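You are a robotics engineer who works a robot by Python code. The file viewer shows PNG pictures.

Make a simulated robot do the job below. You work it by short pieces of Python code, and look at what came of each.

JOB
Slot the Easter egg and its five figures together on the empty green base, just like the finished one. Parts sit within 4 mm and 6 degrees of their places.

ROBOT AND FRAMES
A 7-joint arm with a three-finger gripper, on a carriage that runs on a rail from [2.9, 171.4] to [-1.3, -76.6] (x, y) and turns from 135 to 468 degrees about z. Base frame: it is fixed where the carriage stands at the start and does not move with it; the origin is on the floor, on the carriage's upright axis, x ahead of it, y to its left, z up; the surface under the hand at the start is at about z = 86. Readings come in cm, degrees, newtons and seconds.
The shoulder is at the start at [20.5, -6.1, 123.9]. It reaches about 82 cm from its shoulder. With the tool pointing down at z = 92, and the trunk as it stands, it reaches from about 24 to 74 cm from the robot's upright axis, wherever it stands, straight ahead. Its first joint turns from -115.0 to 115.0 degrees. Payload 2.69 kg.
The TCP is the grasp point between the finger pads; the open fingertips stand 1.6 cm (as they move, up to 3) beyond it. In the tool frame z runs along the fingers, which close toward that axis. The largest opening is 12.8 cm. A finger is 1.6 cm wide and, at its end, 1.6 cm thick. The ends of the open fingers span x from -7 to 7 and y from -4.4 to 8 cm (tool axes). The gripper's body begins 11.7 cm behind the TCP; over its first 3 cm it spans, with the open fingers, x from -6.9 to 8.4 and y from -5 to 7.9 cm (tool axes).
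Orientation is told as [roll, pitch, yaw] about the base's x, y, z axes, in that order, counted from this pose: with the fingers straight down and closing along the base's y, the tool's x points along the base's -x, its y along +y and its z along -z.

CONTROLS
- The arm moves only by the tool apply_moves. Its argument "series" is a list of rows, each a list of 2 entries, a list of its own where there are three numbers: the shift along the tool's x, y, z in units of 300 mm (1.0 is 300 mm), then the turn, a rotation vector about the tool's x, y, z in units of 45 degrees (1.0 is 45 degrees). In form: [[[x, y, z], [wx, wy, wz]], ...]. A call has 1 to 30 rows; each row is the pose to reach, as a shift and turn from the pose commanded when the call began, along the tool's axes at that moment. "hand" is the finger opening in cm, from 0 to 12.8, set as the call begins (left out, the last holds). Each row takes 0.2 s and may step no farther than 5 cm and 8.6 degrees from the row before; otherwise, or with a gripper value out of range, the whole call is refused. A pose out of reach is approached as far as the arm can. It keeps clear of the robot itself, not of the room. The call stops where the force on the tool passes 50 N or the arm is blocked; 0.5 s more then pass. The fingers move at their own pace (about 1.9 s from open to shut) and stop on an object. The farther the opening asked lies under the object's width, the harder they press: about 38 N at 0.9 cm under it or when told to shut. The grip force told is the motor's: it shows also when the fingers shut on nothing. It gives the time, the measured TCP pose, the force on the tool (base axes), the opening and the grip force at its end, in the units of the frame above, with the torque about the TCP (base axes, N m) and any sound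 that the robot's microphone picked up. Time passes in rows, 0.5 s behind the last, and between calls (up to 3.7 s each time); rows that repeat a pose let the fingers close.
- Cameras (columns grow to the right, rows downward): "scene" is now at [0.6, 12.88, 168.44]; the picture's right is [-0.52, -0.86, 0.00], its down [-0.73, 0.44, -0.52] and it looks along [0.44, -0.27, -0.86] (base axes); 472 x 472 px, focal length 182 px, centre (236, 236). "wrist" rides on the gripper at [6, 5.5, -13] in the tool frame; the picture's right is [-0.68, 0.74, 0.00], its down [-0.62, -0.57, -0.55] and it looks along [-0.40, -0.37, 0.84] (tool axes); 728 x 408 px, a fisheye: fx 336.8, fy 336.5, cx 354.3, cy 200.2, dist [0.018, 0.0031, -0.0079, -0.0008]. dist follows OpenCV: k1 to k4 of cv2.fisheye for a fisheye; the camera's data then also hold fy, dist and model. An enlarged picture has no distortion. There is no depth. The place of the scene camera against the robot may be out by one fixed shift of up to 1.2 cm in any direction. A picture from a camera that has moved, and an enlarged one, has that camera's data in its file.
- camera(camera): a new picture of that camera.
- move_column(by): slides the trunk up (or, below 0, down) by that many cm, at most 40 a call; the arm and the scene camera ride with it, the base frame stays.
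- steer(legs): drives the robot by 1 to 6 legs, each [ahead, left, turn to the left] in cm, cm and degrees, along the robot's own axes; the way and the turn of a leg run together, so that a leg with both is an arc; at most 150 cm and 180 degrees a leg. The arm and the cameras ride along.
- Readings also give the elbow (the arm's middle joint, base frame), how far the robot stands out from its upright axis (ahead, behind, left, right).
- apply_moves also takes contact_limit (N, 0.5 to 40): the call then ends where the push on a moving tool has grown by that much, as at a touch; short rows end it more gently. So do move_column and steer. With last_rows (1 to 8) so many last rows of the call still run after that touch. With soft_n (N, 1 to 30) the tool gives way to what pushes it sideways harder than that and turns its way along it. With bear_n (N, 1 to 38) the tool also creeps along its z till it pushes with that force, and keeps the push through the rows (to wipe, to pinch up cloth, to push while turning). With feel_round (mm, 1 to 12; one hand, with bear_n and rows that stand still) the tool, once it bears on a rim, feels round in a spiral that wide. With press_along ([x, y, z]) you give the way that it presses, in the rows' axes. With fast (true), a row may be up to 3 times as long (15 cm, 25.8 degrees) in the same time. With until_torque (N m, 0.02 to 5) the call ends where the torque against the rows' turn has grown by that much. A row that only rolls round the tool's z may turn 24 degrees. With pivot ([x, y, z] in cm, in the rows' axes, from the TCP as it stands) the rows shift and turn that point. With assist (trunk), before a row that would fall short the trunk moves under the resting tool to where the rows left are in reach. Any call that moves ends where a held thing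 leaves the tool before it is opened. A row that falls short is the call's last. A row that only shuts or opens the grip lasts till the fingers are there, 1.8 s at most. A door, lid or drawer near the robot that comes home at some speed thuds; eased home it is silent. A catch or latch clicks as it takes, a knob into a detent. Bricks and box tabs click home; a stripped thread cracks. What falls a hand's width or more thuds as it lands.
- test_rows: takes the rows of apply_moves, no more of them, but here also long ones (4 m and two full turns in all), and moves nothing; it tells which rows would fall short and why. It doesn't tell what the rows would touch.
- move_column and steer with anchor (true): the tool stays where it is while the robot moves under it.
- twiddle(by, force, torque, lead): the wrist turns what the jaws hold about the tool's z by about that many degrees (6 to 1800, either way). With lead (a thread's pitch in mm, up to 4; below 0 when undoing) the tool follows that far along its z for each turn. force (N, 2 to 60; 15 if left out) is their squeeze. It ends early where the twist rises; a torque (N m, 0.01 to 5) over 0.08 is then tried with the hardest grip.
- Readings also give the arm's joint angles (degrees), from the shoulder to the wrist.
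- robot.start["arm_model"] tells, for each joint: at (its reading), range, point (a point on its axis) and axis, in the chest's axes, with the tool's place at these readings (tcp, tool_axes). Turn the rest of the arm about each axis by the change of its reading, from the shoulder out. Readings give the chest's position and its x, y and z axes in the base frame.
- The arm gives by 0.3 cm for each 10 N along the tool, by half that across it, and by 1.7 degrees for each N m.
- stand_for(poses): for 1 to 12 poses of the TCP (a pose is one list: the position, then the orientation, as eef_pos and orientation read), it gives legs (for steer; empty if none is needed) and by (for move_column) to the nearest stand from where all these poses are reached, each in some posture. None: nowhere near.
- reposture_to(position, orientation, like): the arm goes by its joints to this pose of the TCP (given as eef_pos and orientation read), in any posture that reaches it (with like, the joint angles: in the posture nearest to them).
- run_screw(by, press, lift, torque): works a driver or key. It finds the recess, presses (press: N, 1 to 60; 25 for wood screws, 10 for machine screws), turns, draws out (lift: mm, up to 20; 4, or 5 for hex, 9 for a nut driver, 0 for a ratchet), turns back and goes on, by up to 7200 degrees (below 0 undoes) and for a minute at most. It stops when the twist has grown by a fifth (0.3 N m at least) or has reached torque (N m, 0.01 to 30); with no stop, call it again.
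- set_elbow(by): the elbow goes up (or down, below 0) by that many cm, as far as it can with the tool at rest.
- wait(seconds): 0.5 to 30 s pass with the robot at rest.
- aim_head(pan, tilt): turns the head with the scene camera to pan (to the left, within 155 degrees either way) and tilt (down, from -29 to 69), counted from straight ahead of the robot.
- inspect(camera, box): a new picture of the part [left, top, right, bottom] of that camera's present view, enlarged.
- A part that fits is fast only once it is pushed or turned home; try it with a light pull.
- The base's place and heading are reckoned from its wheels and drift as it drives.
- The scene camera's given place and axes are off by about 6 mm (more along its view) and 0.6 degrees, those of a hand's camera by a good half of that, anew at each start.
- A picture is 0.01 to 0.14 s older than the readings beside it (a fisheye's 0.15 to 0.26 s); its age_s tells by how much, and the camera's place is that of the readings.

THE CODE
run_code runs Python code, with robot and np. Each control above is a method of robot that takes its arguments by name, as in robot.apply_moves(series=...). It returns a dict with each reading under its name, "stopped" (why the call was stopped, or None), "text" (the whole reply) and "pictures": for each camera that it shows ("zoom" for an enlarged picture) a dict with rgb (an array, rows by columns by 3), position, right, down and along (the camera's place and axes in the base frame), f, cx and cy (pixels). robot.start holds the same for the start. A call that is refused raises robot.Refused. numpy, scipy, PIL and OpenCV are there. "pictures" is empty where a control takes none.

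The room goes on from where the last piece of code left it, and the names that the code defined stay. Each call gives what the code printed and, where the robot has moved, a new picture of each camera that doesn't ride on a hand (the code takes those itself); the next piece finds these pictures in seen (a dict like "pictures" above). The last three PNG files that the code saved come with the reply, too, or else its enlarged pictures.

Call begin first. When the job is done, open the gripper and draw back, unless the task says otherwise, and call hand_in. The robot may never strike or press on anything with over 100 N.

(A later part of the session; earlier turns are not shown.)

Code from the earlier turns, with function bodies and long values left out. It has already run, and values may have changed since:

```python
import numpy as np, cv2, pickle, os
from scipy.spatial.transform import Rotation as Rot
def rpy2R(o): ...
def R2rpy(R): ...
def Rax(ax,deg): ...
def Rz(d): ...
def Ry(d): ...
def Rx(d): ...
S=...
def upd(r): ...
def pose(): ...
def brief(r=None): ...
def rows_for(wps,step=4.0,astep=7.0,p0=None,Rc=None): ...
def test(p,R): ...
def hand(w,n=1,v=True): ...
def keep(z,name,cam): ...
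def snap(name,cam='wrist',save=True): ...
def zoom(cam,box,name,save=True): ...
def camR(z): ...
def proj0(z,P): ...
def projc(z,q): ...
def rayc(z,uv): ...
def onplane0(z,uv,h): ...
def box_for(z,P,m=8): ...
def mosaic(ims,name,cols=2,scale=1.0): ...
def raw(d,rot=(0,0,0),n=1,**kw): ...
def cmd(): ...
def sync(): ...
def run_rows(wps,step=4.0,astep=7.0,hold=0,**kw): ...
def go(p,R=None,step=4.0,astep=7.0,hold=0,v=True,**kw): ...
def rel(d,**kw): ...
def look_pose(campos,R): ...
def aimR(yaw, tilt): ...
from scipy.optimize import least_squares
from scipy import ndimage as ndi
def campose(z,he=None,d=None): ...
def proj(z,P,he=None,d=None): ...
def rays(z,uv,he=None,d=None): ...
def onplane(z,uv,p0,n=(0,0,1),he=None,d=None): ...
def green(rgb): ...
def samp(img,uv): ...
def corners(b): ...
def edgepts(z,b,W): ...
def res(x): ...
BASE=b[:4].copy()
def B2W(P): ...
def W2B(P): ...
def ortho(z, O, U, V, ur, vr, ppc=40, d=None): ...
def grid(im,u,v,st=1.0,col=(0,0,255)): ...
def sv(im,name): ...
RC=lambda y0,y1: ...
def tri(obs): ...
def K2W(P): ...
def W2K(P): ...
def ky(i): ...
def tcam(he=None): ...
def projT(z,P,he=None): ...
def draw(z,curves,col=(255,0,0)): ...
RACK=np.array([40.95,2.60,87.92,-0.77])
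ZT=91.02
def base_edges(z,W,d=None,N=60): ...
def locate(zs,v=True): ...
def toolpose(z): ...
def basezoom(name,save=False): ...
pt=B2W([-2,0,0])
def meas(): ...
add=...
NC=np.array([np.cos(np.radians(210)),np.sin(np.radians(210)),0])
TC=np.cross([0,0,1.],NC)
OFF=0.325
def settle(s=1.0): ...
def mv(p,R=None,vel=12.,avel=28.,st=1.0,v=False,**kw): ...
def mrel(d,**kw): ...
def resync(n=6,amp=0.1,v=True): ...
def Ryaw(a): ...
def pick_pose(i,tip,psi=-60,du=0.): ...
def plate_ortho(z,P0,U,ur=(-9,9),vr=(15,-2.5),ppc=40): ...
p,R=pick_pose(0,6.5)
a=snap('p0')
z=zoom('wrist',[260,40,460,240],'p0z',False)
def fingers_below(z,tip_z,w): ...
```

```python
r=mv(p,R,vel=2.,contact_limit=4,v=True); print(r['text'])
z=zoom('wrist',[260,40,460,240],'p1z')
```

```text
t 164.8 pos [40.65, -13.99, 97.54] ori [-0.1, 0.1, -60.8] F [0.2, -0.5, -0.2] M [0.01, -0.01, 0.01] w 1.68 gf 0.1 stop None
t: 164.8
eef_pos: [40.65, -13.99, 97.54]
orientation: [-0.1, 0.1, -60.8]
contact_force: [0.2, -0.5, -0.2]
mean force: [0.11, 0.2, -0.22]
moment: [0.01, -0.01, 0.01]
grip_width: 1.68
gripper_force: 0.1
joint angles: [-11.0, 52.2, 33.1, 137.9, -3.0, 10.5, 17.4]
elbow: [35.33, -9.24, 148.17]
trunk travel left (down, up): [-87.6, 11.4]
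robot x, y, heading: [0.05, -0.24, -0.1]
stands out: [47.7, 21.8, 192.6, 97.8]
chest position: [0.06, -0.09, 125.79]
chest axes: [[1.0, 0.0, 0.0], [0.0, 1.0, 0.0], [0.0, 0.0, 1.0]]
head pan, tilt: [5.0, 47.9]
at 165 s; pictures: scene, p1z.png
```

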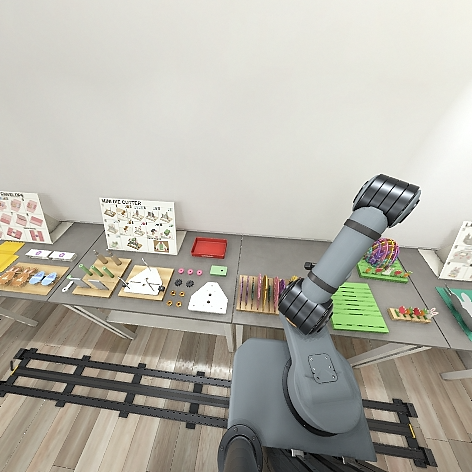

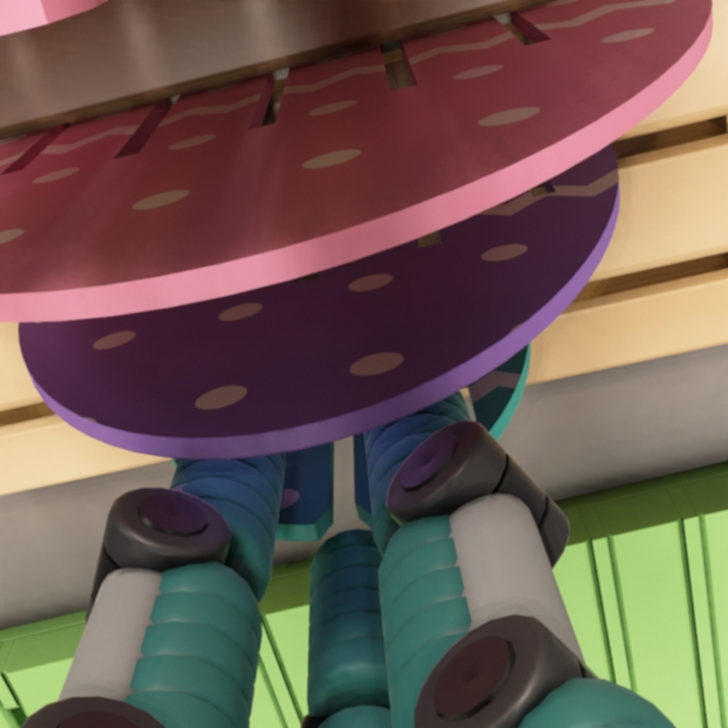

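```python
r=hand(0,n=4); print(r['mean force'])
r=mrel([0,0,0.4],vel=0.6,v=True); print(r['mean force'])
r=mrel([0,0,2.1],vel=1.5,v=True,contact_limit=8); print(r['mean force'])
z=zoom('wrist',[260,40,460,240],'p2z')
```

```text
t 166.4 pos [40.65, -13.99, 97.54] ori [-0.1, 0.1, -60.8] F [0.1, -0.4, 0.0] M [0.0, 0.01, 0.01] w 0.72 gf 38.0 stop None
[-0.17, -0.24, -0.16]
t 168.6 pos [40.66, -13.81, 97.85] ori [-0.1, 0.1, -60.8] F [0.0, 0.0, -0.2] M [-0.03, 0.0, -0.02] w 0.72 gf 37.8 stop None
[-0.03, -0.31, -0.32]
t 172.2 pos [40.7, -13.94, 100.06] ori [-0.1, 0.1, -60.8] F [0.0, 0.6, -1.0] M [0.01, -0.03, -0.01] w 0.72 gf 37.9 stop None
[0.07, -0.05, 0.02]
at 172 s; pictures: scene, p2z.png
```

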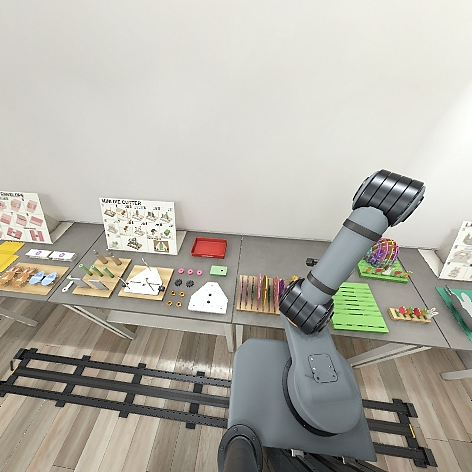

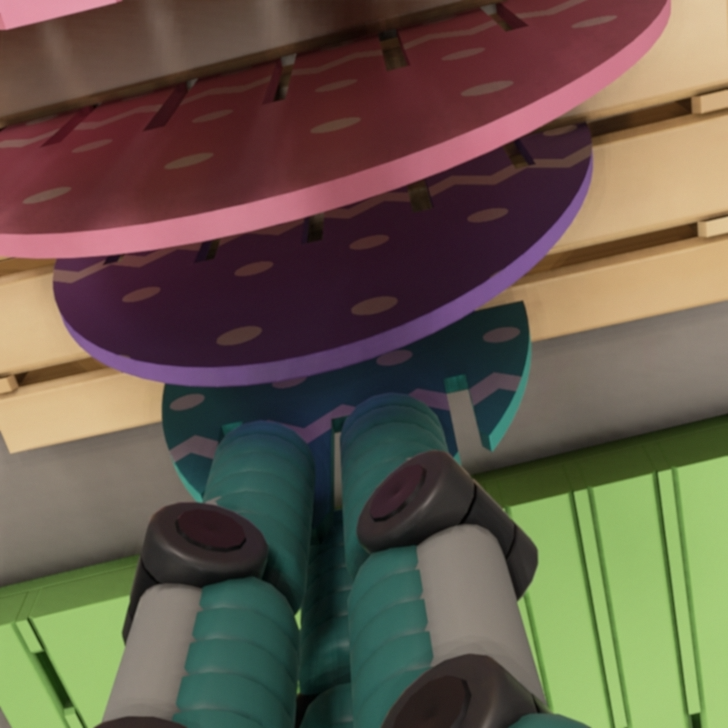

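```python
mrel([0,-0.3,5],vel=5,st=0); mrel([0,-12,2],st=0)
def slot_pose(x,y,psi,h):
    R=Ryaw(psi+BASE[3]); p=B2W([x,y,0])-R@NC*OFF; p[2]=ZT+h
    return p,R
p,R=slot_pose(8.1,0,30,6.5+3.5)
mv(p+[0,0,3],R,st=0); mv(p,R,vel=4,v=True)
a,z=basezoom('h0',True); pt,Rt=locate([a,z]); print(pt-S['cp'],R2rpy(Rt))
zp=zoom('wrist',[280,80,440,240],'h0p')
O=pt+Rt@(NC*(OFF-0.175)+np.array([0,0,3.1+6.5]))
zp['d']=z['d']
im,u,v=ortho(zp,O,Rt@TC,-Rt[:,2],(-5,5),(9,-2.5),70); sv(grid(im,u,v,1),'o1')
```

```text
t 183.4 pos [47.42, -31.14, 100.92] ori [0.2, 0.1, 31.8] F [0.3, -1.0, -0.6] M [-0.02, -0.02, 0.02] w 0.72 gf 37.8 stop None
locate [93 67 69  0] mad 0.008 [ 0.015  0.094 -0.007  0.025  0.027 -0.002]
[-0.092 -0.066 -0.021] [ 0.329 -0.065 31.744]
at 183 s; pictures: scene, h0z.png, h0p.png, o1.png
```

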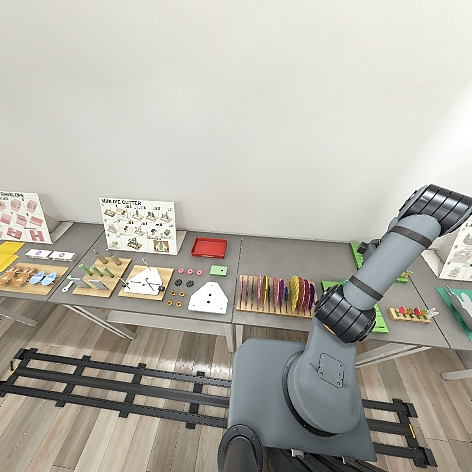

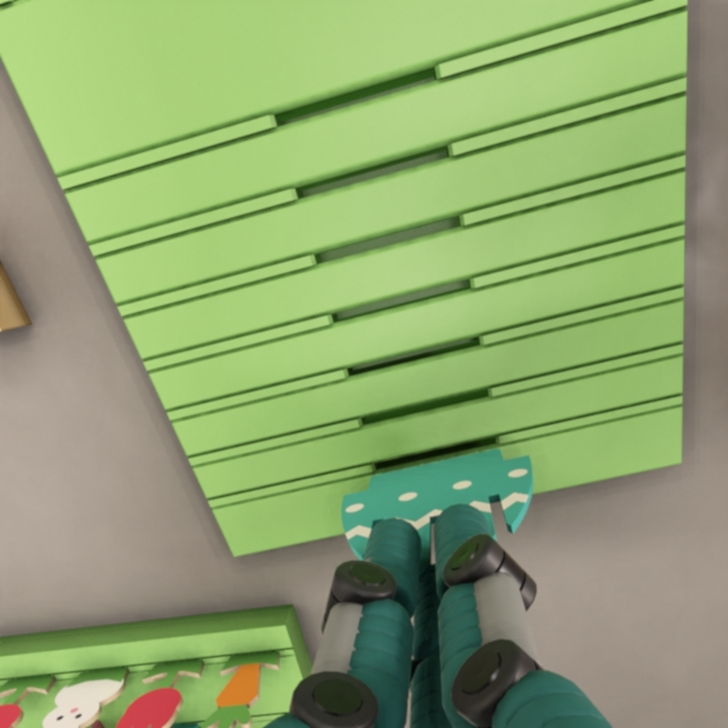

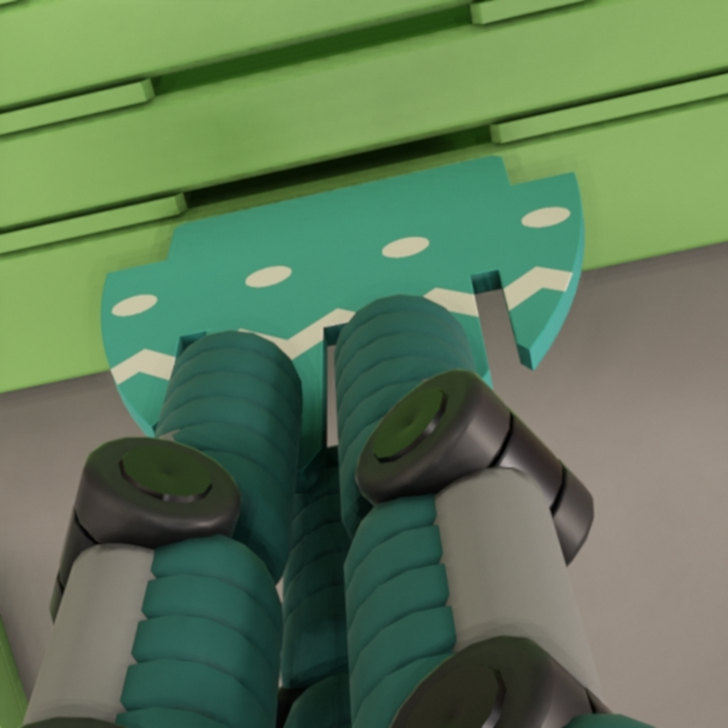

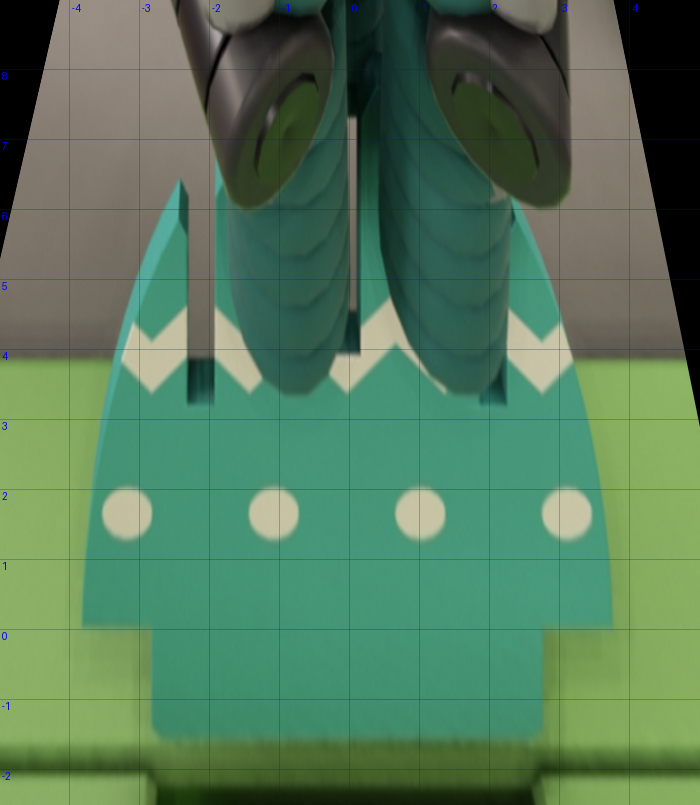

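```python
add=r'''
OFF=0.30
def vsync(name='t',v=True):
    a,z=basezoom(name); pt,Rt=locate([a,z],v=v)
    if v: print('vis err',pt-S['cp'],np.degrees(Rot.from_matrix(Rt@S['cR'].T).as_rotvec()))
    S['cp'],S['cR']=pt,Rt
    return a,z
def hand_nominal(tip,du=0.,dn=0.):
    # plate frame in the tool: columns u, n, up ; origin: shoulder middle, mid thickness
    return NC*(OFF+dn)+TC*du+np.array([0,0,3.1+tip]), np.c_[TC,NC,[0,0,-1.]]
def tool_for(H,x,y,h,psi):
    o,A=H; o0,A0=hand_nominal(0)
    Rp=Ryaw(psi+BASE[3])@A0
    R=Rp@A.T
    return B2W([x,y,h])-R@o,R
def mf(): return np.array(S['last'].get('mean force',S['last']['contact_force']))
'''
open('lib.py','a').write(add); exec(add)
H=hand_nominal(6.5,du=-0.03)
vsync(); mv(*tool_for(H,8.1,0,2.1,30),vel=2); vsync(); mv(*tool_for(H,8.1,0,2.1,30),vel=2)
zp=zoom('wrist',[280,80,440,240],'h1p')
for h in [1.5,1.0,0.4,0.1]:
    r=mv(*tool_for(H,8.1,0,h,30),vel=1.0,st=0.5,contact_limit=4); print(h,mf(),r['moment'],r['eef_pos'])
    if r['stopped'] or np.linalg.norm(mf())>2.5: break
zp=zoom('wrist',[280,80,440,240],'h2p')
```

```text
locate [93 67 69  0] mad 0.007 [ 0.014  0.092 -0.007  0.029  0.028 -0.001]
vis err [-0.093 -0.068 -0.021] [0.318 0.118 0.158]
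locate [92 74 68  0] mad 0.008 [-0.033  0.128 -0.079  0.067  0.017  0.069]
vis err [ 0.033  0.135 -0.016] [-0.145 -0.332  0.095]
1.5 [0.05 0.12 0.19] [0.03, 0.01, -0.05] [47.47, -31.2, 99.1]
NOTE: stopped in row 4: the force on the tool changed by as much as was asked; the commanded pose now lies on the row's line, as far along as the tool got | []
t 191.1 pos [47.56, -31.27, 98.83] ori [-0.1, 0.2, 31.2] F [0.7, 0.2, 0.0] M [0.01, -0.05, -0.01] w 0.72 gf 37.9 stop stopped in row 4: the force on the tool changed by as much as was asked; the commanded pose now lies on the row's line, as far along as the tool got
1.0 [0.7 0.2 0. ] [0.01, -0.05, -0.01] [47.56, -31.27, 98.83]
at 191 s; pictures: scene, h1p.png, h2p.png
```

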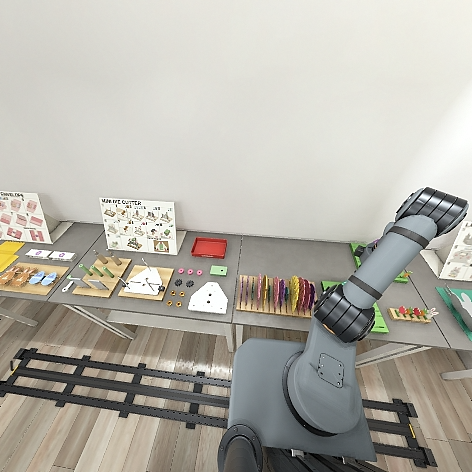

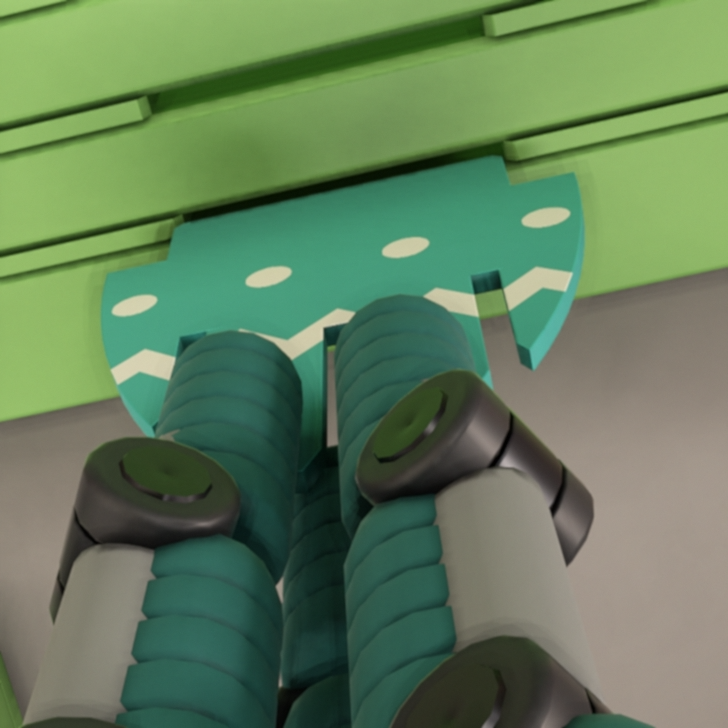

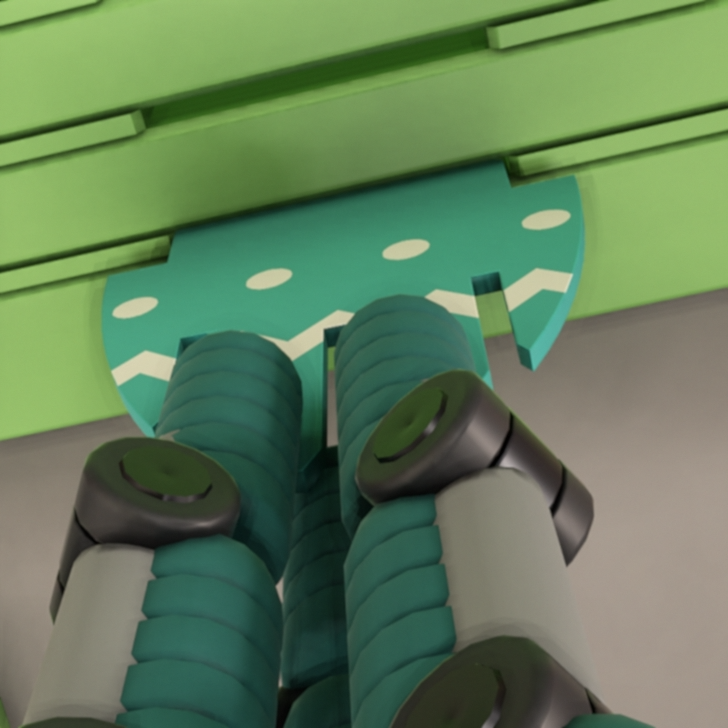

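```python
settle(0.5); vsync(); pt,Rt=cmd(); print(W2B(pt+Rt@H[0]),R2rpy(Rt))
h=W2B(pt+Rt@H[0])[2]
for h2 in [0.9,0.5,0.15,0.0,-0.1]:
    r=mrel([0,0,h2-h],vel=1.0,st=0.5,contact_limit=8); h=h2; print(h,mf(),r['moment'],r['eef_pos'])
    if r['stopped'] or np.linalg.norm(mf())>3: break
zp=zoom('wrist',[280,80,440,240],'h2p')
```

```text
locate [92 78 68  0] mad 0.007 [ 0.015  0.112 -0.03   0.07   0.083 -0.171]
vis err [-0.1    0.028 -0.061] [ 0.064 -0.086  0.025]
[ 8.05  -0.071  1.251] [-0.09   0.094 31.225]
0.9 [ 0.55 -0.1  -0.16] [0.05, -0.05, -0.02] [47.61, -31.03, 98.33]
0.5 [0.35 0.42 0.  ] [0.05, -0.03, 0.0] [47.5, -31.08, 97.88]
0.15 [-0.09  0.02 -0.2 ] [0.02, -0.03, 0.0] [47.57, -31.18, 97.7]
0.0 [-0.17  0.23  0.7 ] [0.02, 0.0, 0.05] [47.53, -31.18, 97.66]
-0.1 [0.8  0.64 1.91] [0.03, -0.13, -0.02] [47.45, -31.23, 97.49]
at 199 s; pictures: scene, h2p.png
```

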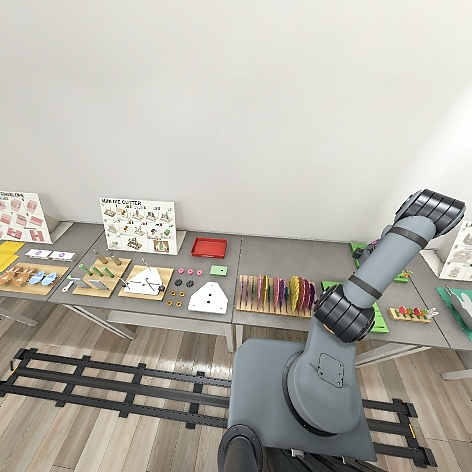

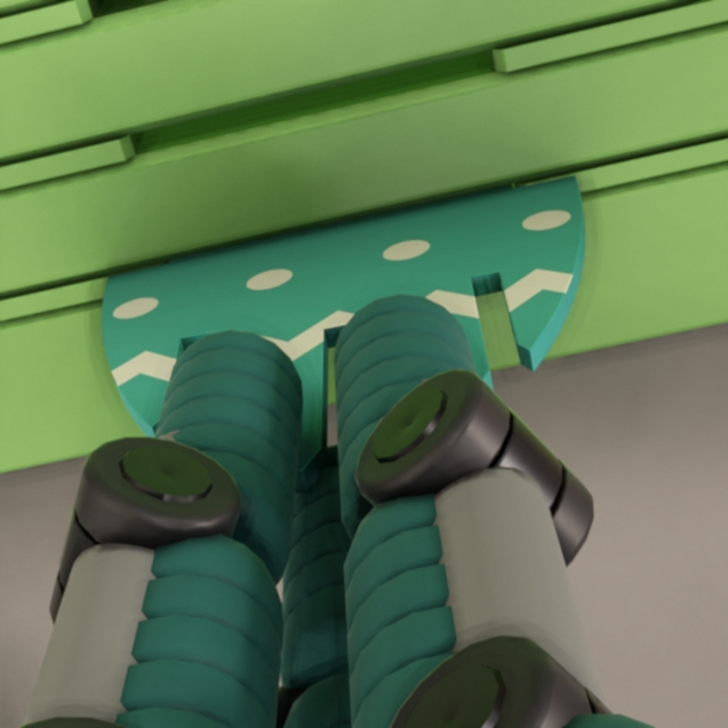

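```python
for dz in [-0.15,-0.1,0.35,0.15,-0.3]:
    r=mrel([0,0,dz],vel=1.0,st=0.5); print(dz,mf(),r['moment'],r['eef_pos'],[l for l in r['text'].split('\n') if 'sound' in l or 'hear' in l or 'click' in l])
r=hand(1.7,n=3); print(r['text'])
mrel([0,0,3.5],vel=2.5)
a,z=basezoom('h3',True); locate([a,z])
```

```text
-0.15 [0.74 0.08 5.26] [0.06, -0.11, 0.02] [47.45, -31.23, 97.49] []
-0.1 [ 0.22  0.38 10.18] [0.03, -0.08, 0.03] [47.45, -31.23, 97.49] []
0.35 [0.74 0.48 0.14] [0.0, -0.08, 0.0] [47.48, -31.23, 97.5] []
0.15 [ 0.31  0.33 -0.04] [0.03, -0.02, 0.0] [47.48, -31.2, 97.71] []
-0.3 [0.18 1.68 5.13] [0.02, 0.0, 0.0] [47.53, -31.05, 97.6] []
t 205.8 pos [47.5, -31.27, 97.49] ori [0.0, 0.2, 31.1] F [0.3, 0.5, 0.5] M [0.01, -0.03, -0.02] w 1.71 gf 0.0 stop None
t: 205.8
eef_pos: [47.5, -31.27, 97.49]
orientation: [0.0, 0.2, 31.1]
contact_force: [0.3, 0.5, 0.5]
mean force: [-0.27, 0.24, 0.01]
moment: [0.01, -0.03, -0.02]
grip_width: 1.71
gripper_force: 0.0
joint angles: [21.9, 21.2, 44.0, 106.4, -9.1, 34.3, -82.8]
elbow: [37.04, -21.2, 143.64]
joints allow a turn about the tool's z of: [270.0, -100.0]
trunk travel left (down, up): [-87.5, 11.5]
robot x, y, heading: [0.05, -0.24, -0.1]
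stands out: [54.5, 21.8, 192.6, 97.8]
chest position: [0.03, 0.03, 125.73]
chest axes: [[1.0, 0.0, 0.0], [0.0, 1.0, 0.0], [0.0, 0.0, 1.0]]
head pan, tilt: [5.0, 47.9]
locate [93 82 68  0] mad 0.008 [-0.051  0.005 -0.16   0.008 -0.014 -0.023]
at 209 s; pictures: scene, h3z.png
```

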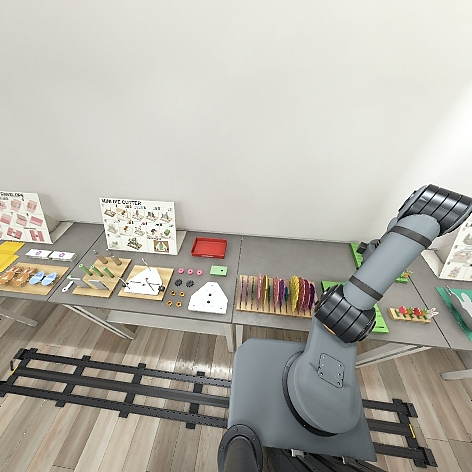

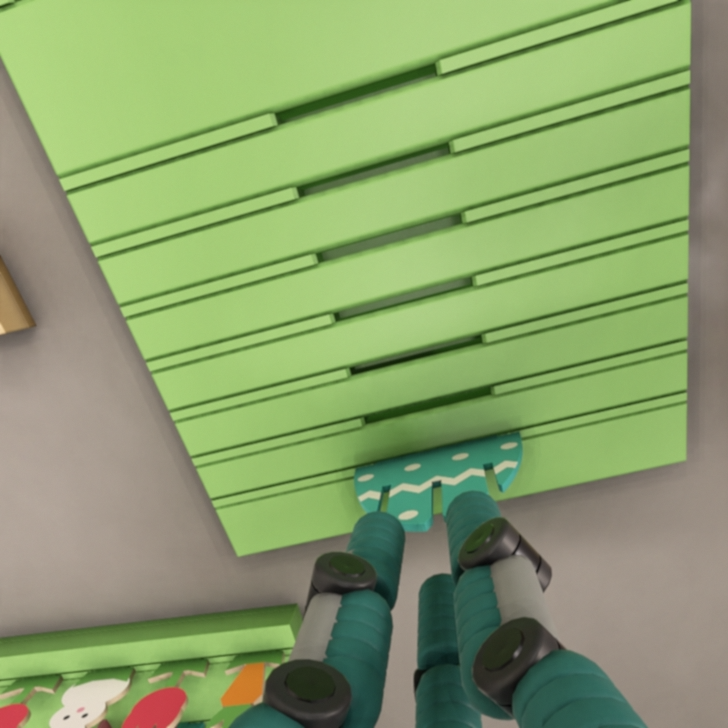

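```python
add=r'''
def fingers_below(z,tip_z,w):
    p,R=cmd(); r=w/2+0.8; th=np.linspace(0,2*np.pi,40)
    z=dict(z); pt,Rt=tcam(); pc=p+R@pt; Rc=R@Rt
    out=[]
    for A in np.radians([90,210,330]):
        P=np.c_[(np.c_[r*np.cos(A)+0.8*np.cos(th),r*np.sin(A)+0.8*np.sin(th),th*0]@R.T+p)[:,:2],th*0+tip_z]
        out.append(projc(z,(P-pc)@Rc))
    return out
def approach(i,top,tip,psi=-60,hover=1.2,du=0.,w=1.7):
    p,R=pick_pose(i,tip,psi,du)
    c=cmd()[0]
    if c[2]<ZT+16.5: mv([c[0],c[1],ZT+16.5],vel=8,st=0)
    mv([p[0],p[1],ZT+16.5],R,st=0.5,hand=w)
    resync(4,v=False); mv([p[0],p[1],ZT+16.5],R,st=0)
    ph=np.r_[p[:2],ZT+top+hover]
    r=mv(ph,R,vel=2.5,contact_limit=4,st=0.5)
    resync(); mv(ph,R,v=True); print(S['last']['joint angles'])
    z=zoom('wrist',[260,40,460,240],'pz',False)
    sv(draw(z,fingers_below(z,87.92+top,w)),'o1')
    return p,R
def grab(p,R,lift=2.5):
    r=mv(p,R,vel=1.5,contact_limit=4,st=0.5,v=True)
    if r['stopped'] or np.linalg.norm(mf())>2: print('contact',mf()); return False
    r=hand(0,n=4); print(mf())
    if not 0.55<r['grip_width']<0.95: return False
    r=mrel([0,0,lift],vel=1.5,v=True,contact_limit=8,st=0.5); print(mf())
    return not r['stopped']
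'''
open('lib.py','a').write(add); exec(add)
p,R=approach(12,11.6,10.0)
```

```text
resync [-0.079  0.033 -0.031] [ 0.147 -0.261  0.27 ] sd [0.045 0.054 0.063]
t 230.4 pos [41.1, 17.23, 103.88] ori [-0.2, 0.0, -61.2] F [0.4, 0.8, -0.1] M [-0.01, 0.04, -0.01] w 1.71 gf 0.1 stop None
[-47.9, 35.2, 19.3, 137.0, -6.8, 27.6, 66.7]
at 230 s; pictures: scene, o1.png
```

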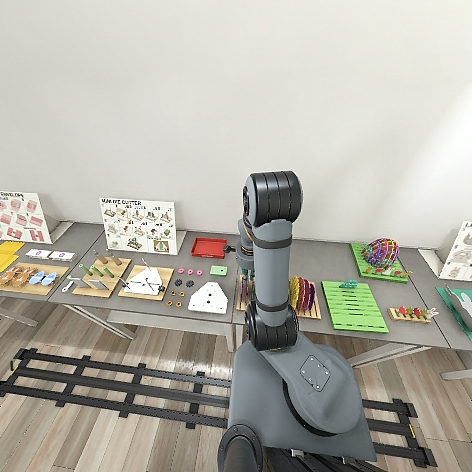

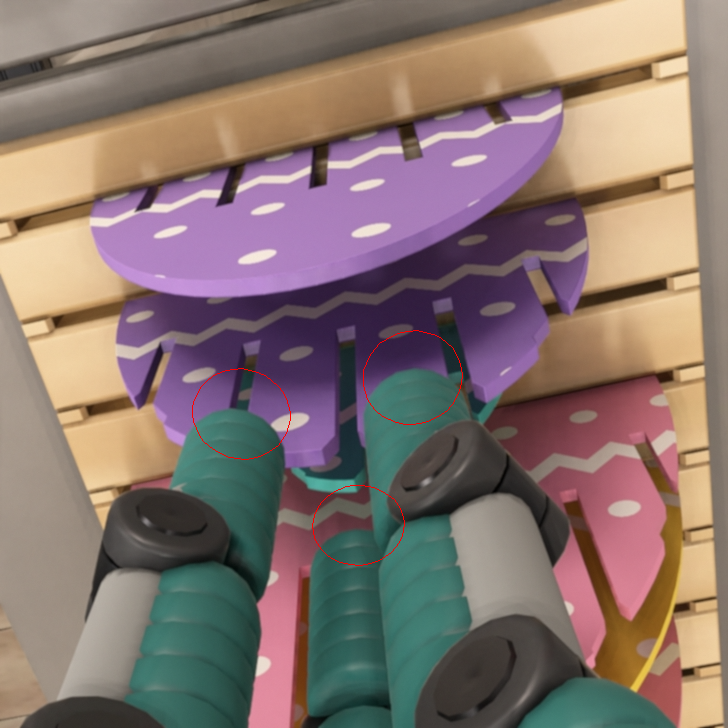

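```python
add=r'''
def inhand_view(tip,name,hw=8.5,save=False):
    # picture of the held plate, rectified onto its nominal near face
    o,A=hand_nominal(tip,dn=-0.15)
    P=np.array([o+A@[s*hw,0,h] for s in(-1,1) for h in(-2.2,0,max(tip-3,1))])
    a=snap(name+'f',save=False); uv=projT(a,P); lo=uv.min(0)-4; hi=uv.max(0)+4
    z=zoom('wrist',[lo[0],lo[1],hi[0],hi[1]],name,save)
    return z
def orthoT(z,H,ur,vr,ppc=50,face=-0.15):
    o,A=H; nu=int((ur[1]-ur[0])*ppc); nv=int((vr[0]-vr[1])*ppc)
    u=ur[0]+(np.arange(nu)+.5)/ppc; v=vr[0]-(np.arange(nv)+.5)/ppc
    uu,vv=np.meshgrid(u,v); P=o+np.c_[uu.ravel(),uu.ravel()*0+face,vv.ravel()]@A.T
    uv=projT(z,P).reshape(nv,nu,2).astype(np.float32)-0.5
    return cv2.remap(z['rgb'],uv[...,0],uv[...,1],cv2.INTER_LINEAR),u,v
def find_dots(im,u,v,ppc=50):
    b=im[...,2].astype(float)+im[...,1]*0.7
    b=ndi.gaussian_filter(b,1.5)
    k=np.zeros((int(ppc*1.3)|1,)*2); yy,xx=np.indices(k.shape)-k.shape[0]//2; rr=np.hypot(xx,yy)/ppc
    k=(rr<0.33)/np.sum(rr<0.33)-((rr>0.42)&(rr<0.6))/np.sum((rr>0.42)&(rr<0.6))
    k=k*(rr<0.6); resp=cv2.matchTemplate(cv2.copyMakeBorder(b.astype(np.float32),*[k.shape[0]//2]*4,cv2.BORDER_REPLICATE),k.astype(np.float32),cv2.TM_CCOEFF_NORMED)
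    mx=ndi.maximum_filter(resp,int(ppc*0.8)); out=[]
    for y,x in zip(*np.where((resp==mx)&(resp>0.68))):
        m=k.shape[0]//2
        if y<m or x<m or y>=b.shape[0]-m or x>=b.shape[1]-m: continue
        w=b[y-m:y+m+1,x-m:x+m+1]; hi=np.median(w[rr<0.25]); lo=np.median(w[(rr>0.45)&(rr<0.55)])
        if hi-lo<15: continue
        f=np.clip((w-lo)/(hi-lo),0.25,0.75)*2-0.5; f=f*(rr<0.5)
        area=f.sum()/ppc**2
        if not 0.33<area<0.5: continue
        out.append((u[x]+(f*xx).sum()/f.sum()/ppc,v[y]-(f*yy).sum()/f.sum()/ppc,area,resp[y,x]))
    return np.array(out).reshape(-1,4)
def carry(tip,x,y,psi,h,clear=14.8):
    c=cmd()[0]; zs=ZT+clear+1.6+tip
    mv([c[0],c[1],zs],vel=7,st=0)
    p,R=tool_for(hand_nominal(tip),x,y,h,psi)
    mv([p[0],p[1],max(zs,p[2])],R,st=0)
    return mv(p,R,vel=5,v=True)
'''
open('lib.py','a').write(add); exec(add)
if grab(p,R):
    carry(10.0,4.0,0,30,11)
    z=inhand_view(10.0,'i1',6.5)
    im,u,v=orthoT(z,hand_nominal(10.0),(-7,7),(9,-2.5)); sv(grid(im,u,v),'o1'); print(find_dots(im,u,v))
```

```text
t 233.9 pos [41.17, 17.24, 101.2] ori [-0.2, 0.0, -61.2] F [0.7, 0.3, -0.4] M [0.01, -0.01, -0.01] w 1.71 gf 0.1 stop None
t 235.5 pos [41.14, 17.25, 101.11] ori [-0.2, 0.0, -61.2] F [0.3, 0.2, 0.1] M [0.0, -0.03, 0.01] w 0.82 gf 37.8 stop None
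[-0.13 -0.06 -0.06]
t 238.8 pos [41.16, 17.25, 103.39] ori [-0.2, 0.0, -61.2] F [-0.2, -1.3, -0.1] M [-0.02, -0.02, -0.02] w 0.82 gf 37.8 stop None
[ 0.45 -0.31 -0.22]
t 251.9 pos [43.29, -31.12, 111.99] ori [-0.2, 0.1, 31.2] F [-0.5, 0.8, 0.2] M [0.0, -0.01, 0.02] w 0.82 gf 37.7 stop None
[[-3.242  6.57   0.405  0.877]
 [-1.158  6.555  0.399  0.779]
 [ 0.934  6.558  0.401  0.796]
 [ 3.025  6.558  0.404  0.874]
 [-5.375  1.468  0.418  0.836]
 [-3.271  1.469  0.415  0.87 ]
 [-1.171  1.466  0.414  0.871]
 [ 0.93   1.467  0.413  0.872]
 [ 3.028  1.463  0.413  0.871]
 [ 5.125  1.461  0.413  0.801]]
at 252 s; pictures: scene, o1.png
```

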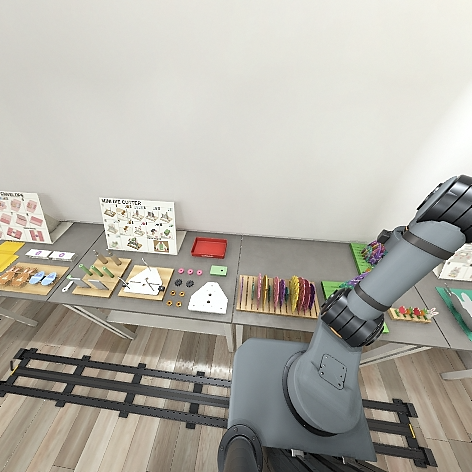

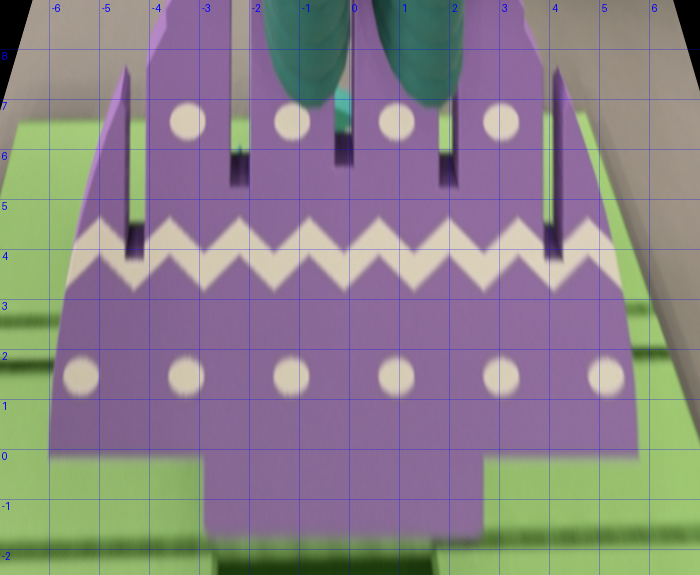

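```python
add=r'''
DOTV=np.array([1.65,6.65,10.05])
def fit_hand(z,tip,hw,H=None,v=True,name='o1'):
    H0=hand_nominal(tip); H=H or H0
    def mk(x):
        o,A=H0; g=o+A@[0,0,tip+0.7]
        A2=A@Rot.from_rotvec(np.radians(x[3:])).as_matrix()
        return g+A@x[:3]-A2@[0,0,tip+0.7],A2
    x=np.zeros(6)
    for it in range(2):
        im,uu,vv=orthoT(z,H,(-hw-1,hw+1),(max(tip,4),-2.5)); D=find_dots(im,uu,vv)
        M=np.c_[(np.round(D[:,0]/2.1-0.5)+0.5)*2.1,np.full(len(D),-0.15),DOTV[np.abs(D[:,1:2]-DOTV).argmin(1)]]
        ok=(np.abs(D[:,1]-M[:,2])<0.9)&(np.abs(D[:,0]-M[:,0])<0.7)&(D[:,2]>0.94*np.median(D[:,2])); D=D[ok]; M=M[ok]
        uv=projT(z,H[0]+np.c_[D[:,0],M[:,1],D[:,1]]@H[1].T)
        def res(x):
            o,A=mk(x); r=(projT(z,o+M@A.T)-uv).ravel()/z['f']/0.0003
            return np.r_[np.sign(r)*np.sqrt(2*np.log1p(r*r/2)) if it else r,x[:3]/[0.3,0.04,0.12],x[3:]/1.0]
        s=least_squares(res,x); x=s.x; H=mk(x)
    if v: print('in hand: dots',len(D),'cost %.1f'%s.cost,x,'foot shift',H0[1].T@(H[0]-H0[0]))
    im,uu,vv=orthoT(z,H,(-hw-1,hw+1),(max(tip,4),-2.5)); sv(grid(im,uu,vv),name)
    return H
def where(H):
    pt,Rt=cmd(); A=Rt@H[1]; n=Rz(-BASE[3])@A
    return W2B(pt+Rt@H[0]),np.degrees([np.arctan2(n[0,2],n[2,2]),np.arctan2(n[1,2],n[2,2]),(np.arctan2(n[1,1],n[0,1])+np.pi/4)%(np.pi/2)-np.pi/4])
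def align(H,x,y,h,psi,tol=0.035,n=4):
    for k in range(n):
        vsync(v=False); P,a=where(H); print('  at',P,'tilt',a)
        e=np.array([x,y,h])-P
        if np.abs(e[:2]).max()<tol and np.abs(a).max()<0.35 and abs(e[2])<0.2: return True
        if np.abs(a).max()>0.25 and k<2: mv(*tool_for(H,x,y,h,psi),vel=2,avel=3)
        else: mrel(Rz(BASE[3])@e,vel=1.5)
    vsync(v=False); P,a=where(H); print('  at',P,'tilt',a)
    return np.abs(np.array([x,y])-P[:2]).max()<0.08
def lower(H,hs,lim=7,fmax=3.,vel=0.8):
    for h2 in hs:
        h=where(H)[0][2]
        r=mrel([0,0,h2-h],vel=vel,st=0.5,contact_limit=lim); print('  h',h2,mf(),r['moment'])
        if r['stopped']:
            settle(1.); print(mf()); vsync(v=False); print('  stopped at',where(H)); return False
        if np.linalg.norm(mf())>fmax: return False
    return True
'''
open('lib.py','a').write(add); exec(add)
H=fit_hand(z,10.0,5.8)
mv(*tool_for(H,6.0,0,2.2,30),vel=3,contact_limit=4)
if align(H,6.0,0,2.2,30):
    lower(H,[1.4,0.9,0.3,0.05,-0.1,-0.2])
z=inhand_view(10.0,'i1',6.5,True)
```

```text
in hand: dots 10 cost 3.1 [-0.087  0.063 -0.172 -0.423  0.216  0.058] foot shift [-0.128 -0.016 -0.171]
  at [ 5.769 -0.009  2.282] tilt [ 0.128  0.023 -0.406]
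  at [5.921 0.004 2.178] tilt [ 0.108 -0.004  0.091]
  at [5.919 0.003 2.176] tilt [ 0.109 -0.008  0.092]
  at [ 6.055 -0.011  2.27 ] tilt [ 0.111 -0.094  0.104]
  at [ 6.058 -0.008  2.166] tilt [ 0.127 -0.073  0.101]
  h 1.4 [-0.14 -0.11 -0.48] [-0.01, 0.01, 0.03]
  h 0.9 [-0.11  0.05 -0.32] [0.04, -0.03, 0.03]
  h 0.3 [-0.17  0.52 -0.33] [0.1, 0.06, 0.0]
  h 0.05 [-0.75  0.71 -0.12] [0.08, 0.05, 0.0]
  h -0.1 [-0.16  0.67  0.44] [0.03, 0.06, 0.0]
  h -0.2 [-0.24 -0.5   2.74] [0.06, 0.04, -0.01]
at 274 s; pictures: scene, o1.png, i1.png
```

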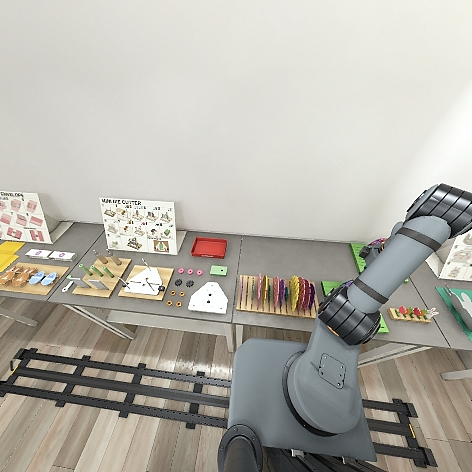

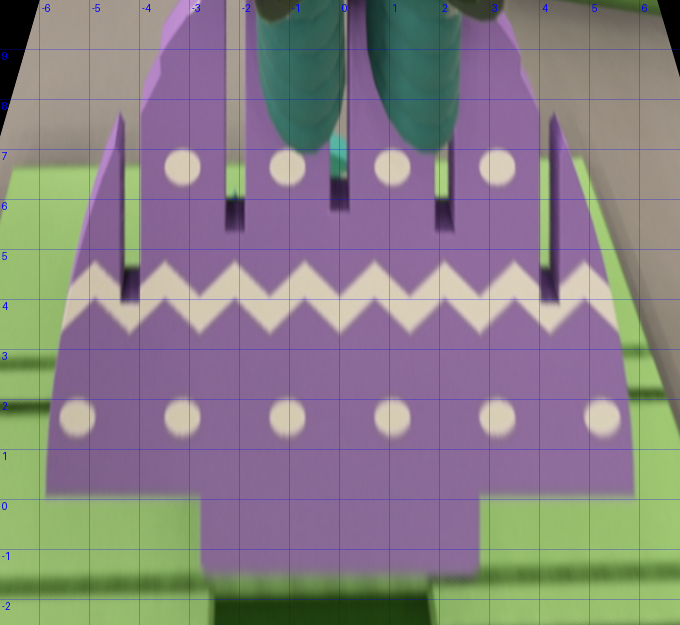

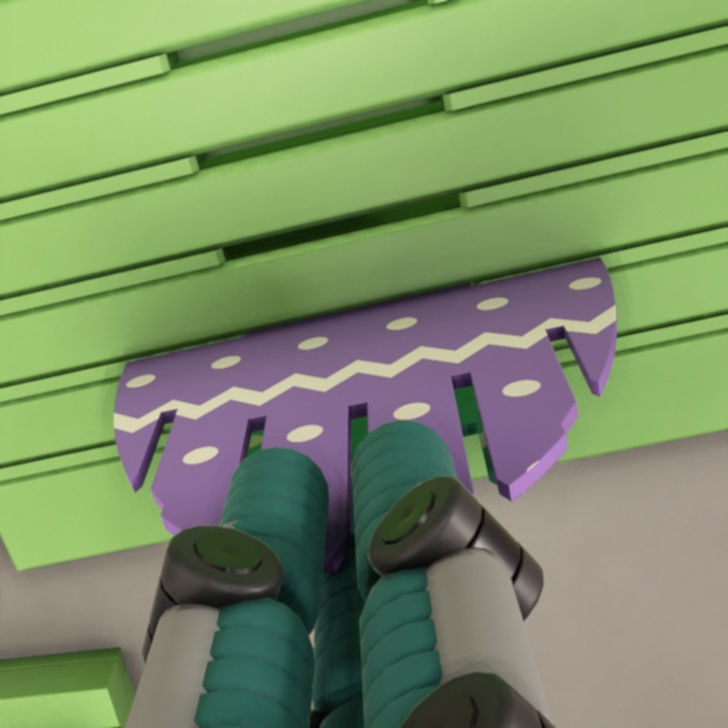

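```python
add=r'''
def align(H,x,y,h,psi,tol=0.04,n=4):
    for k in range(n+1):
        vsync(v=False); P,a=where(H); print('  at',P,'tilt',a)
        e=np.array([x,y,h])-P
        if np.abs(e[:2]).max()<tol and np.abs(a).max()<0.45 and abs(e[2])<0.2: return True
        if k==n: break
        if np.abs(a).max()>0.3 and k<2: p,R=tool_for(H,x,y,h,psi)
        else: p,R=cmd()[0]+Rz(BASE[3])@e,cmd()[1]
        mv(p+[0,0,0.4],R,vel=1.5,avel=3,st=0); mv(p,R,vel=1.)
    return np.abs(np.array([x,y])-P[:2]).max()<0.09
def release(w=1.7,up=3.0):
    r=hand(w,n=3); print(mf())
    return mrel([0,0,up],vel=2.,contact_limit=5,st=0.5)
'''
open('lib.py','a').write(add); exec(add)
release()
p,R=approach(10,13.4,12.0)
```

```text
t 275.2 pos [45.33, -31.15, 101.07] ori [-0.7, -0.4, 31.6] F [0.8, 0.5, 0.0] M [-0.01, 0.02, -0.02] w 1.71 gf 0.0 stop None
[ 0.13 -0.07  0.65]
resync [ 0.047 -0.067  0.064] [-0.039 -0.136 -0.13 ] sd [0.061 0.081 0.047]
t 297.5 pos [41.0, 12.08, 105.6] ori [-0.3, 0.1, -61.0] F [0.6, -1.1, 0.3] M [0.01, -0.02, 0.0] w 1.71 gf 0.0 stop None
[-45.1, 42.8, 14.4, 138.8, -8.2, 31.5, 55.5]
at 297 s; pictures: scene, o1.png
```

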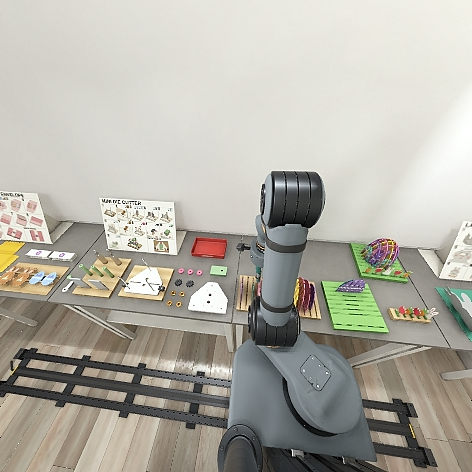

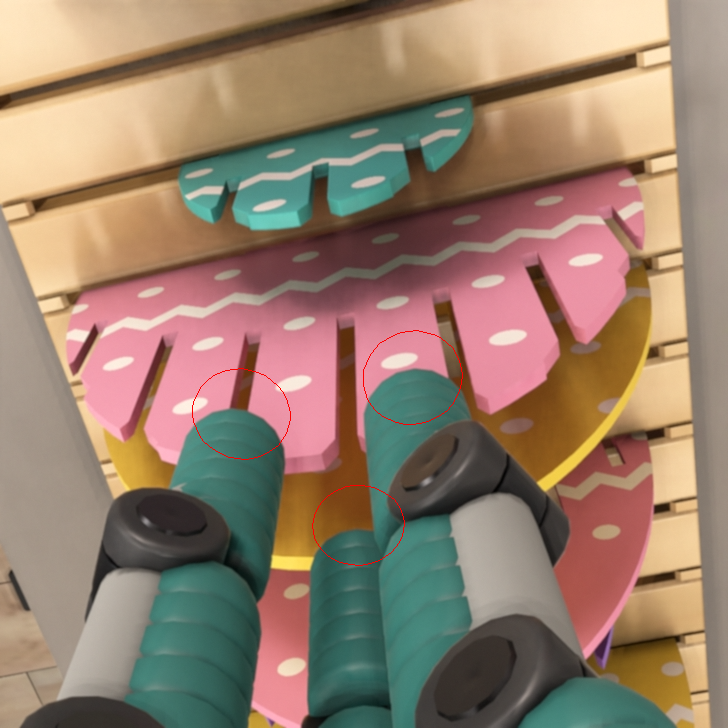

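```python
if grab(p,R):
    carry(12.0,1.5,0,30,15)
    z=inhand_view(12.0,'i2',8.0)
    H=fit_hand(z,12.0,7.5)
    mv(*tool_for(H,3.9,0,14,30),vel=3,st=0.5); vsync()
    mv(*tool_for(H,3.9,0,2.2,30),vel=2.5,contact_limit=4)
    print(align(H,3.9,0,2.2,30))
    z=inhand_view(12.0,'i2',8.0,True)
```

```text
t 300.8 pos [41.06, 12.0, 102.93] ori [-0.3, 0.1, -61.0] F [0.7, 0.0, -0.3] M [0.02, -0.02, 0.0] w 1.71 gf 0.2 stop None
t 302.4 pos [41.06, 12.0, 102.92] ori [-0.3, 0.1, -61.0] F [0.2, 0.6, 0.1] M [0.0, 0.0, 0.02] w 0.71 gf 37.7 stop None
[-0.13 -0.03  0.1 ]
t 305.9 pos [41.1, 12.03, 105.41] ori [-0.3, 0.1, -61.0] F [0.7, -0.2, 0.2] M [0.01, 0.0, 0.03] w 0.71 gf 37.8 stop None
[-0.65 -0.33 -0.51]
t 316.8 pos [40.93, -31.41, 118.12] ori [-0.2, 0.2, 31.6] F [-0.7, 0.3, -1.0] M [0.0, 0.05, -0.02] w 0.71 gf 37.2 stop None
in hand: dots 14 cost 2.1 [-0.101  0.069 -0.068 -0.415  0.308  0.055] foot shift [-0.169 -0.023 -0.068]
locate [92  1 73  4] mad 0.010 [-0.083 -0.031 -0.039 -0.006  0.005 -0.047]
vis err [ 0.039  0.008 -0.031] [-0.265  0.16   0.069]
  at [3.764 0.073 2.292] tilt [ 0.143 -0.218  0.004]
  at [ 3.923 -0.048  2.156] tilt [ 0.084 -0.187  0.012]
  at [ 3.993 -0.003  2.254] tilt [ 0.084 -0.141  0.006]
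  at [3.831 0.021 2.129] tilt [ 0.165 -0.186 -0.001]
  at [3.848 0.003 2.175] tilt [ 0.172 -0.191  0.002]
True
at 339 s; pictures: scene, o1.png, i2.png
```

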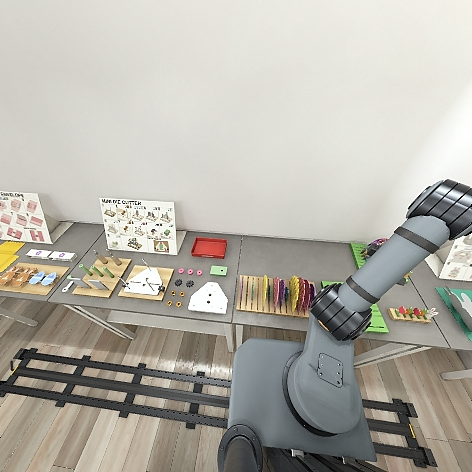

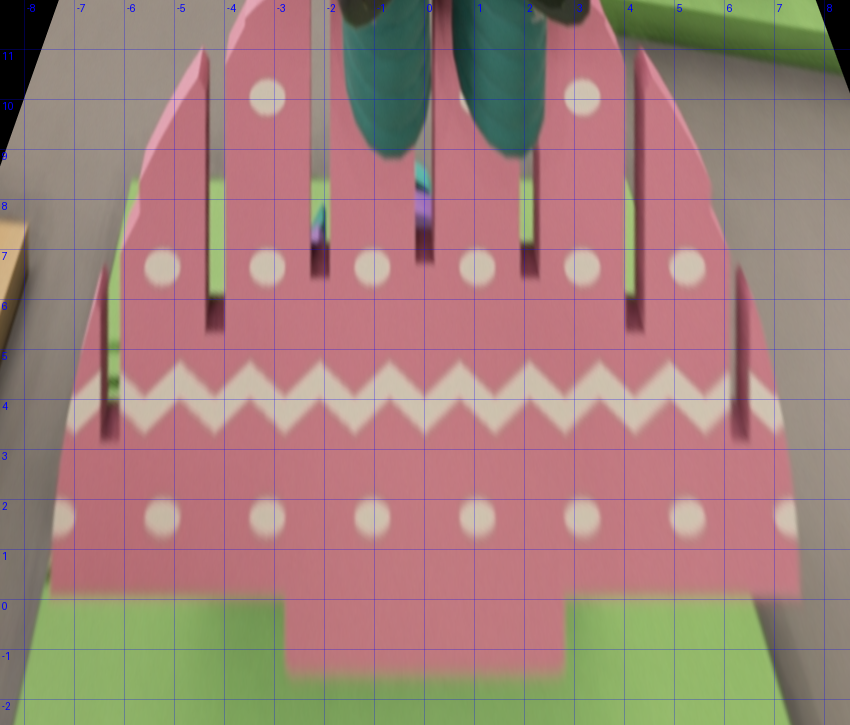

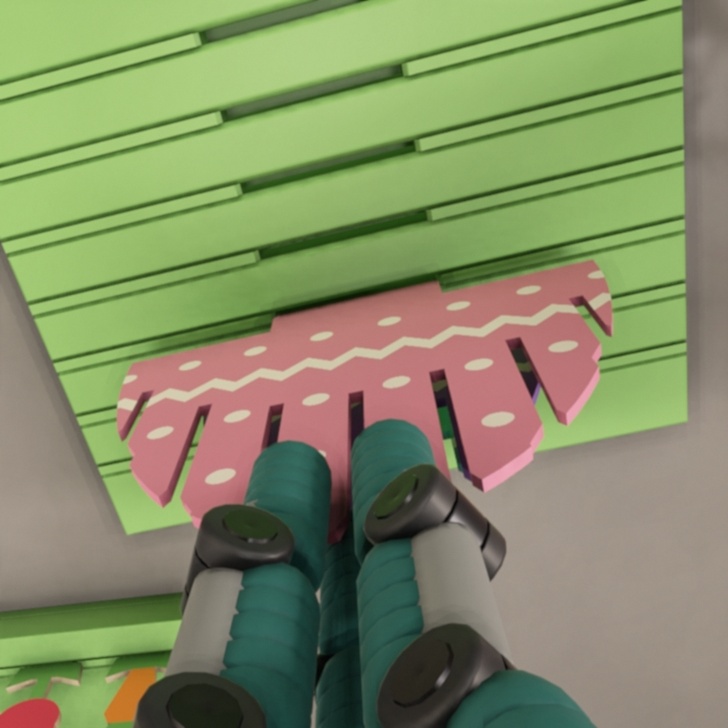

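```python
add=r'''
def seat(H,hs=(1.4,0.8,0.2,0.0,-0.1,-0.2,-0.3),lim=7):
    for h2 in hs:
        h=where(H)[0][2]
        if h2>h-0.05: continue
        r=mrel([0,0,h2-h],vel=0.8,st=0.5,contact_limit=lim); print('  h',h2,mf(),r['moment'])
        if r['stopped']:
            settle(1.); vsync(v=False); print('  stopped at',where(H),mf())
            if np.linalg.norm(mf())<2: continue
        if np.linalg.norm(mf())>2.5: break
    vsync(v=False); P,a=where(H); print('  ends at',P,a)
    return P[2]<0.15
'''
open('lib.py','a').write(add); exec(add)
ok=seat(H)
z=inhand_view(12.0,'i2',8.0,True)
if ok:
    release(); a,z=basezoom('b',True)
```

```text
h 1.4 [-0.33  0.16 -0.41] [-0.01, 0.0, -0.03]
  h 0.8 [-0.48 -0.61 -0.46] [-0.08, -0.03, 0.0]
  h 0.2 [ 0.29 -0.38  0.01] [-0.08, -0.02, 0.0]
  h 0.0 [ 0.35  0.17 -0.48] [0.0, 0.0, 0.0]
  h -0.1 [ 0.53 -0.23 -0.22] [0.07, -0.01, 0.04]
  h -0.2 [-0.18  0.14 -0.61] [0.04, -0.03, 0.01]
  h -0.3 [-0.06  0.64  1.71] [-0.05, -0.05, 0.01]
  ends at [ 3.871 -0.032 -0.08 ] [ 0.097 -0.065 -0.005]
t 350.7 pos [43.33, -31.39, 102.93] ori [-0.5, -0.1, 31.6] F [-0.5, 1.0, 0.6] M [0.0, 0.03, 0.01] w 1.73 gf 0.1 stop None
[0.13 0.53 0.49]
at 354 s; pictures: scene, i2.png, bz.png
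```

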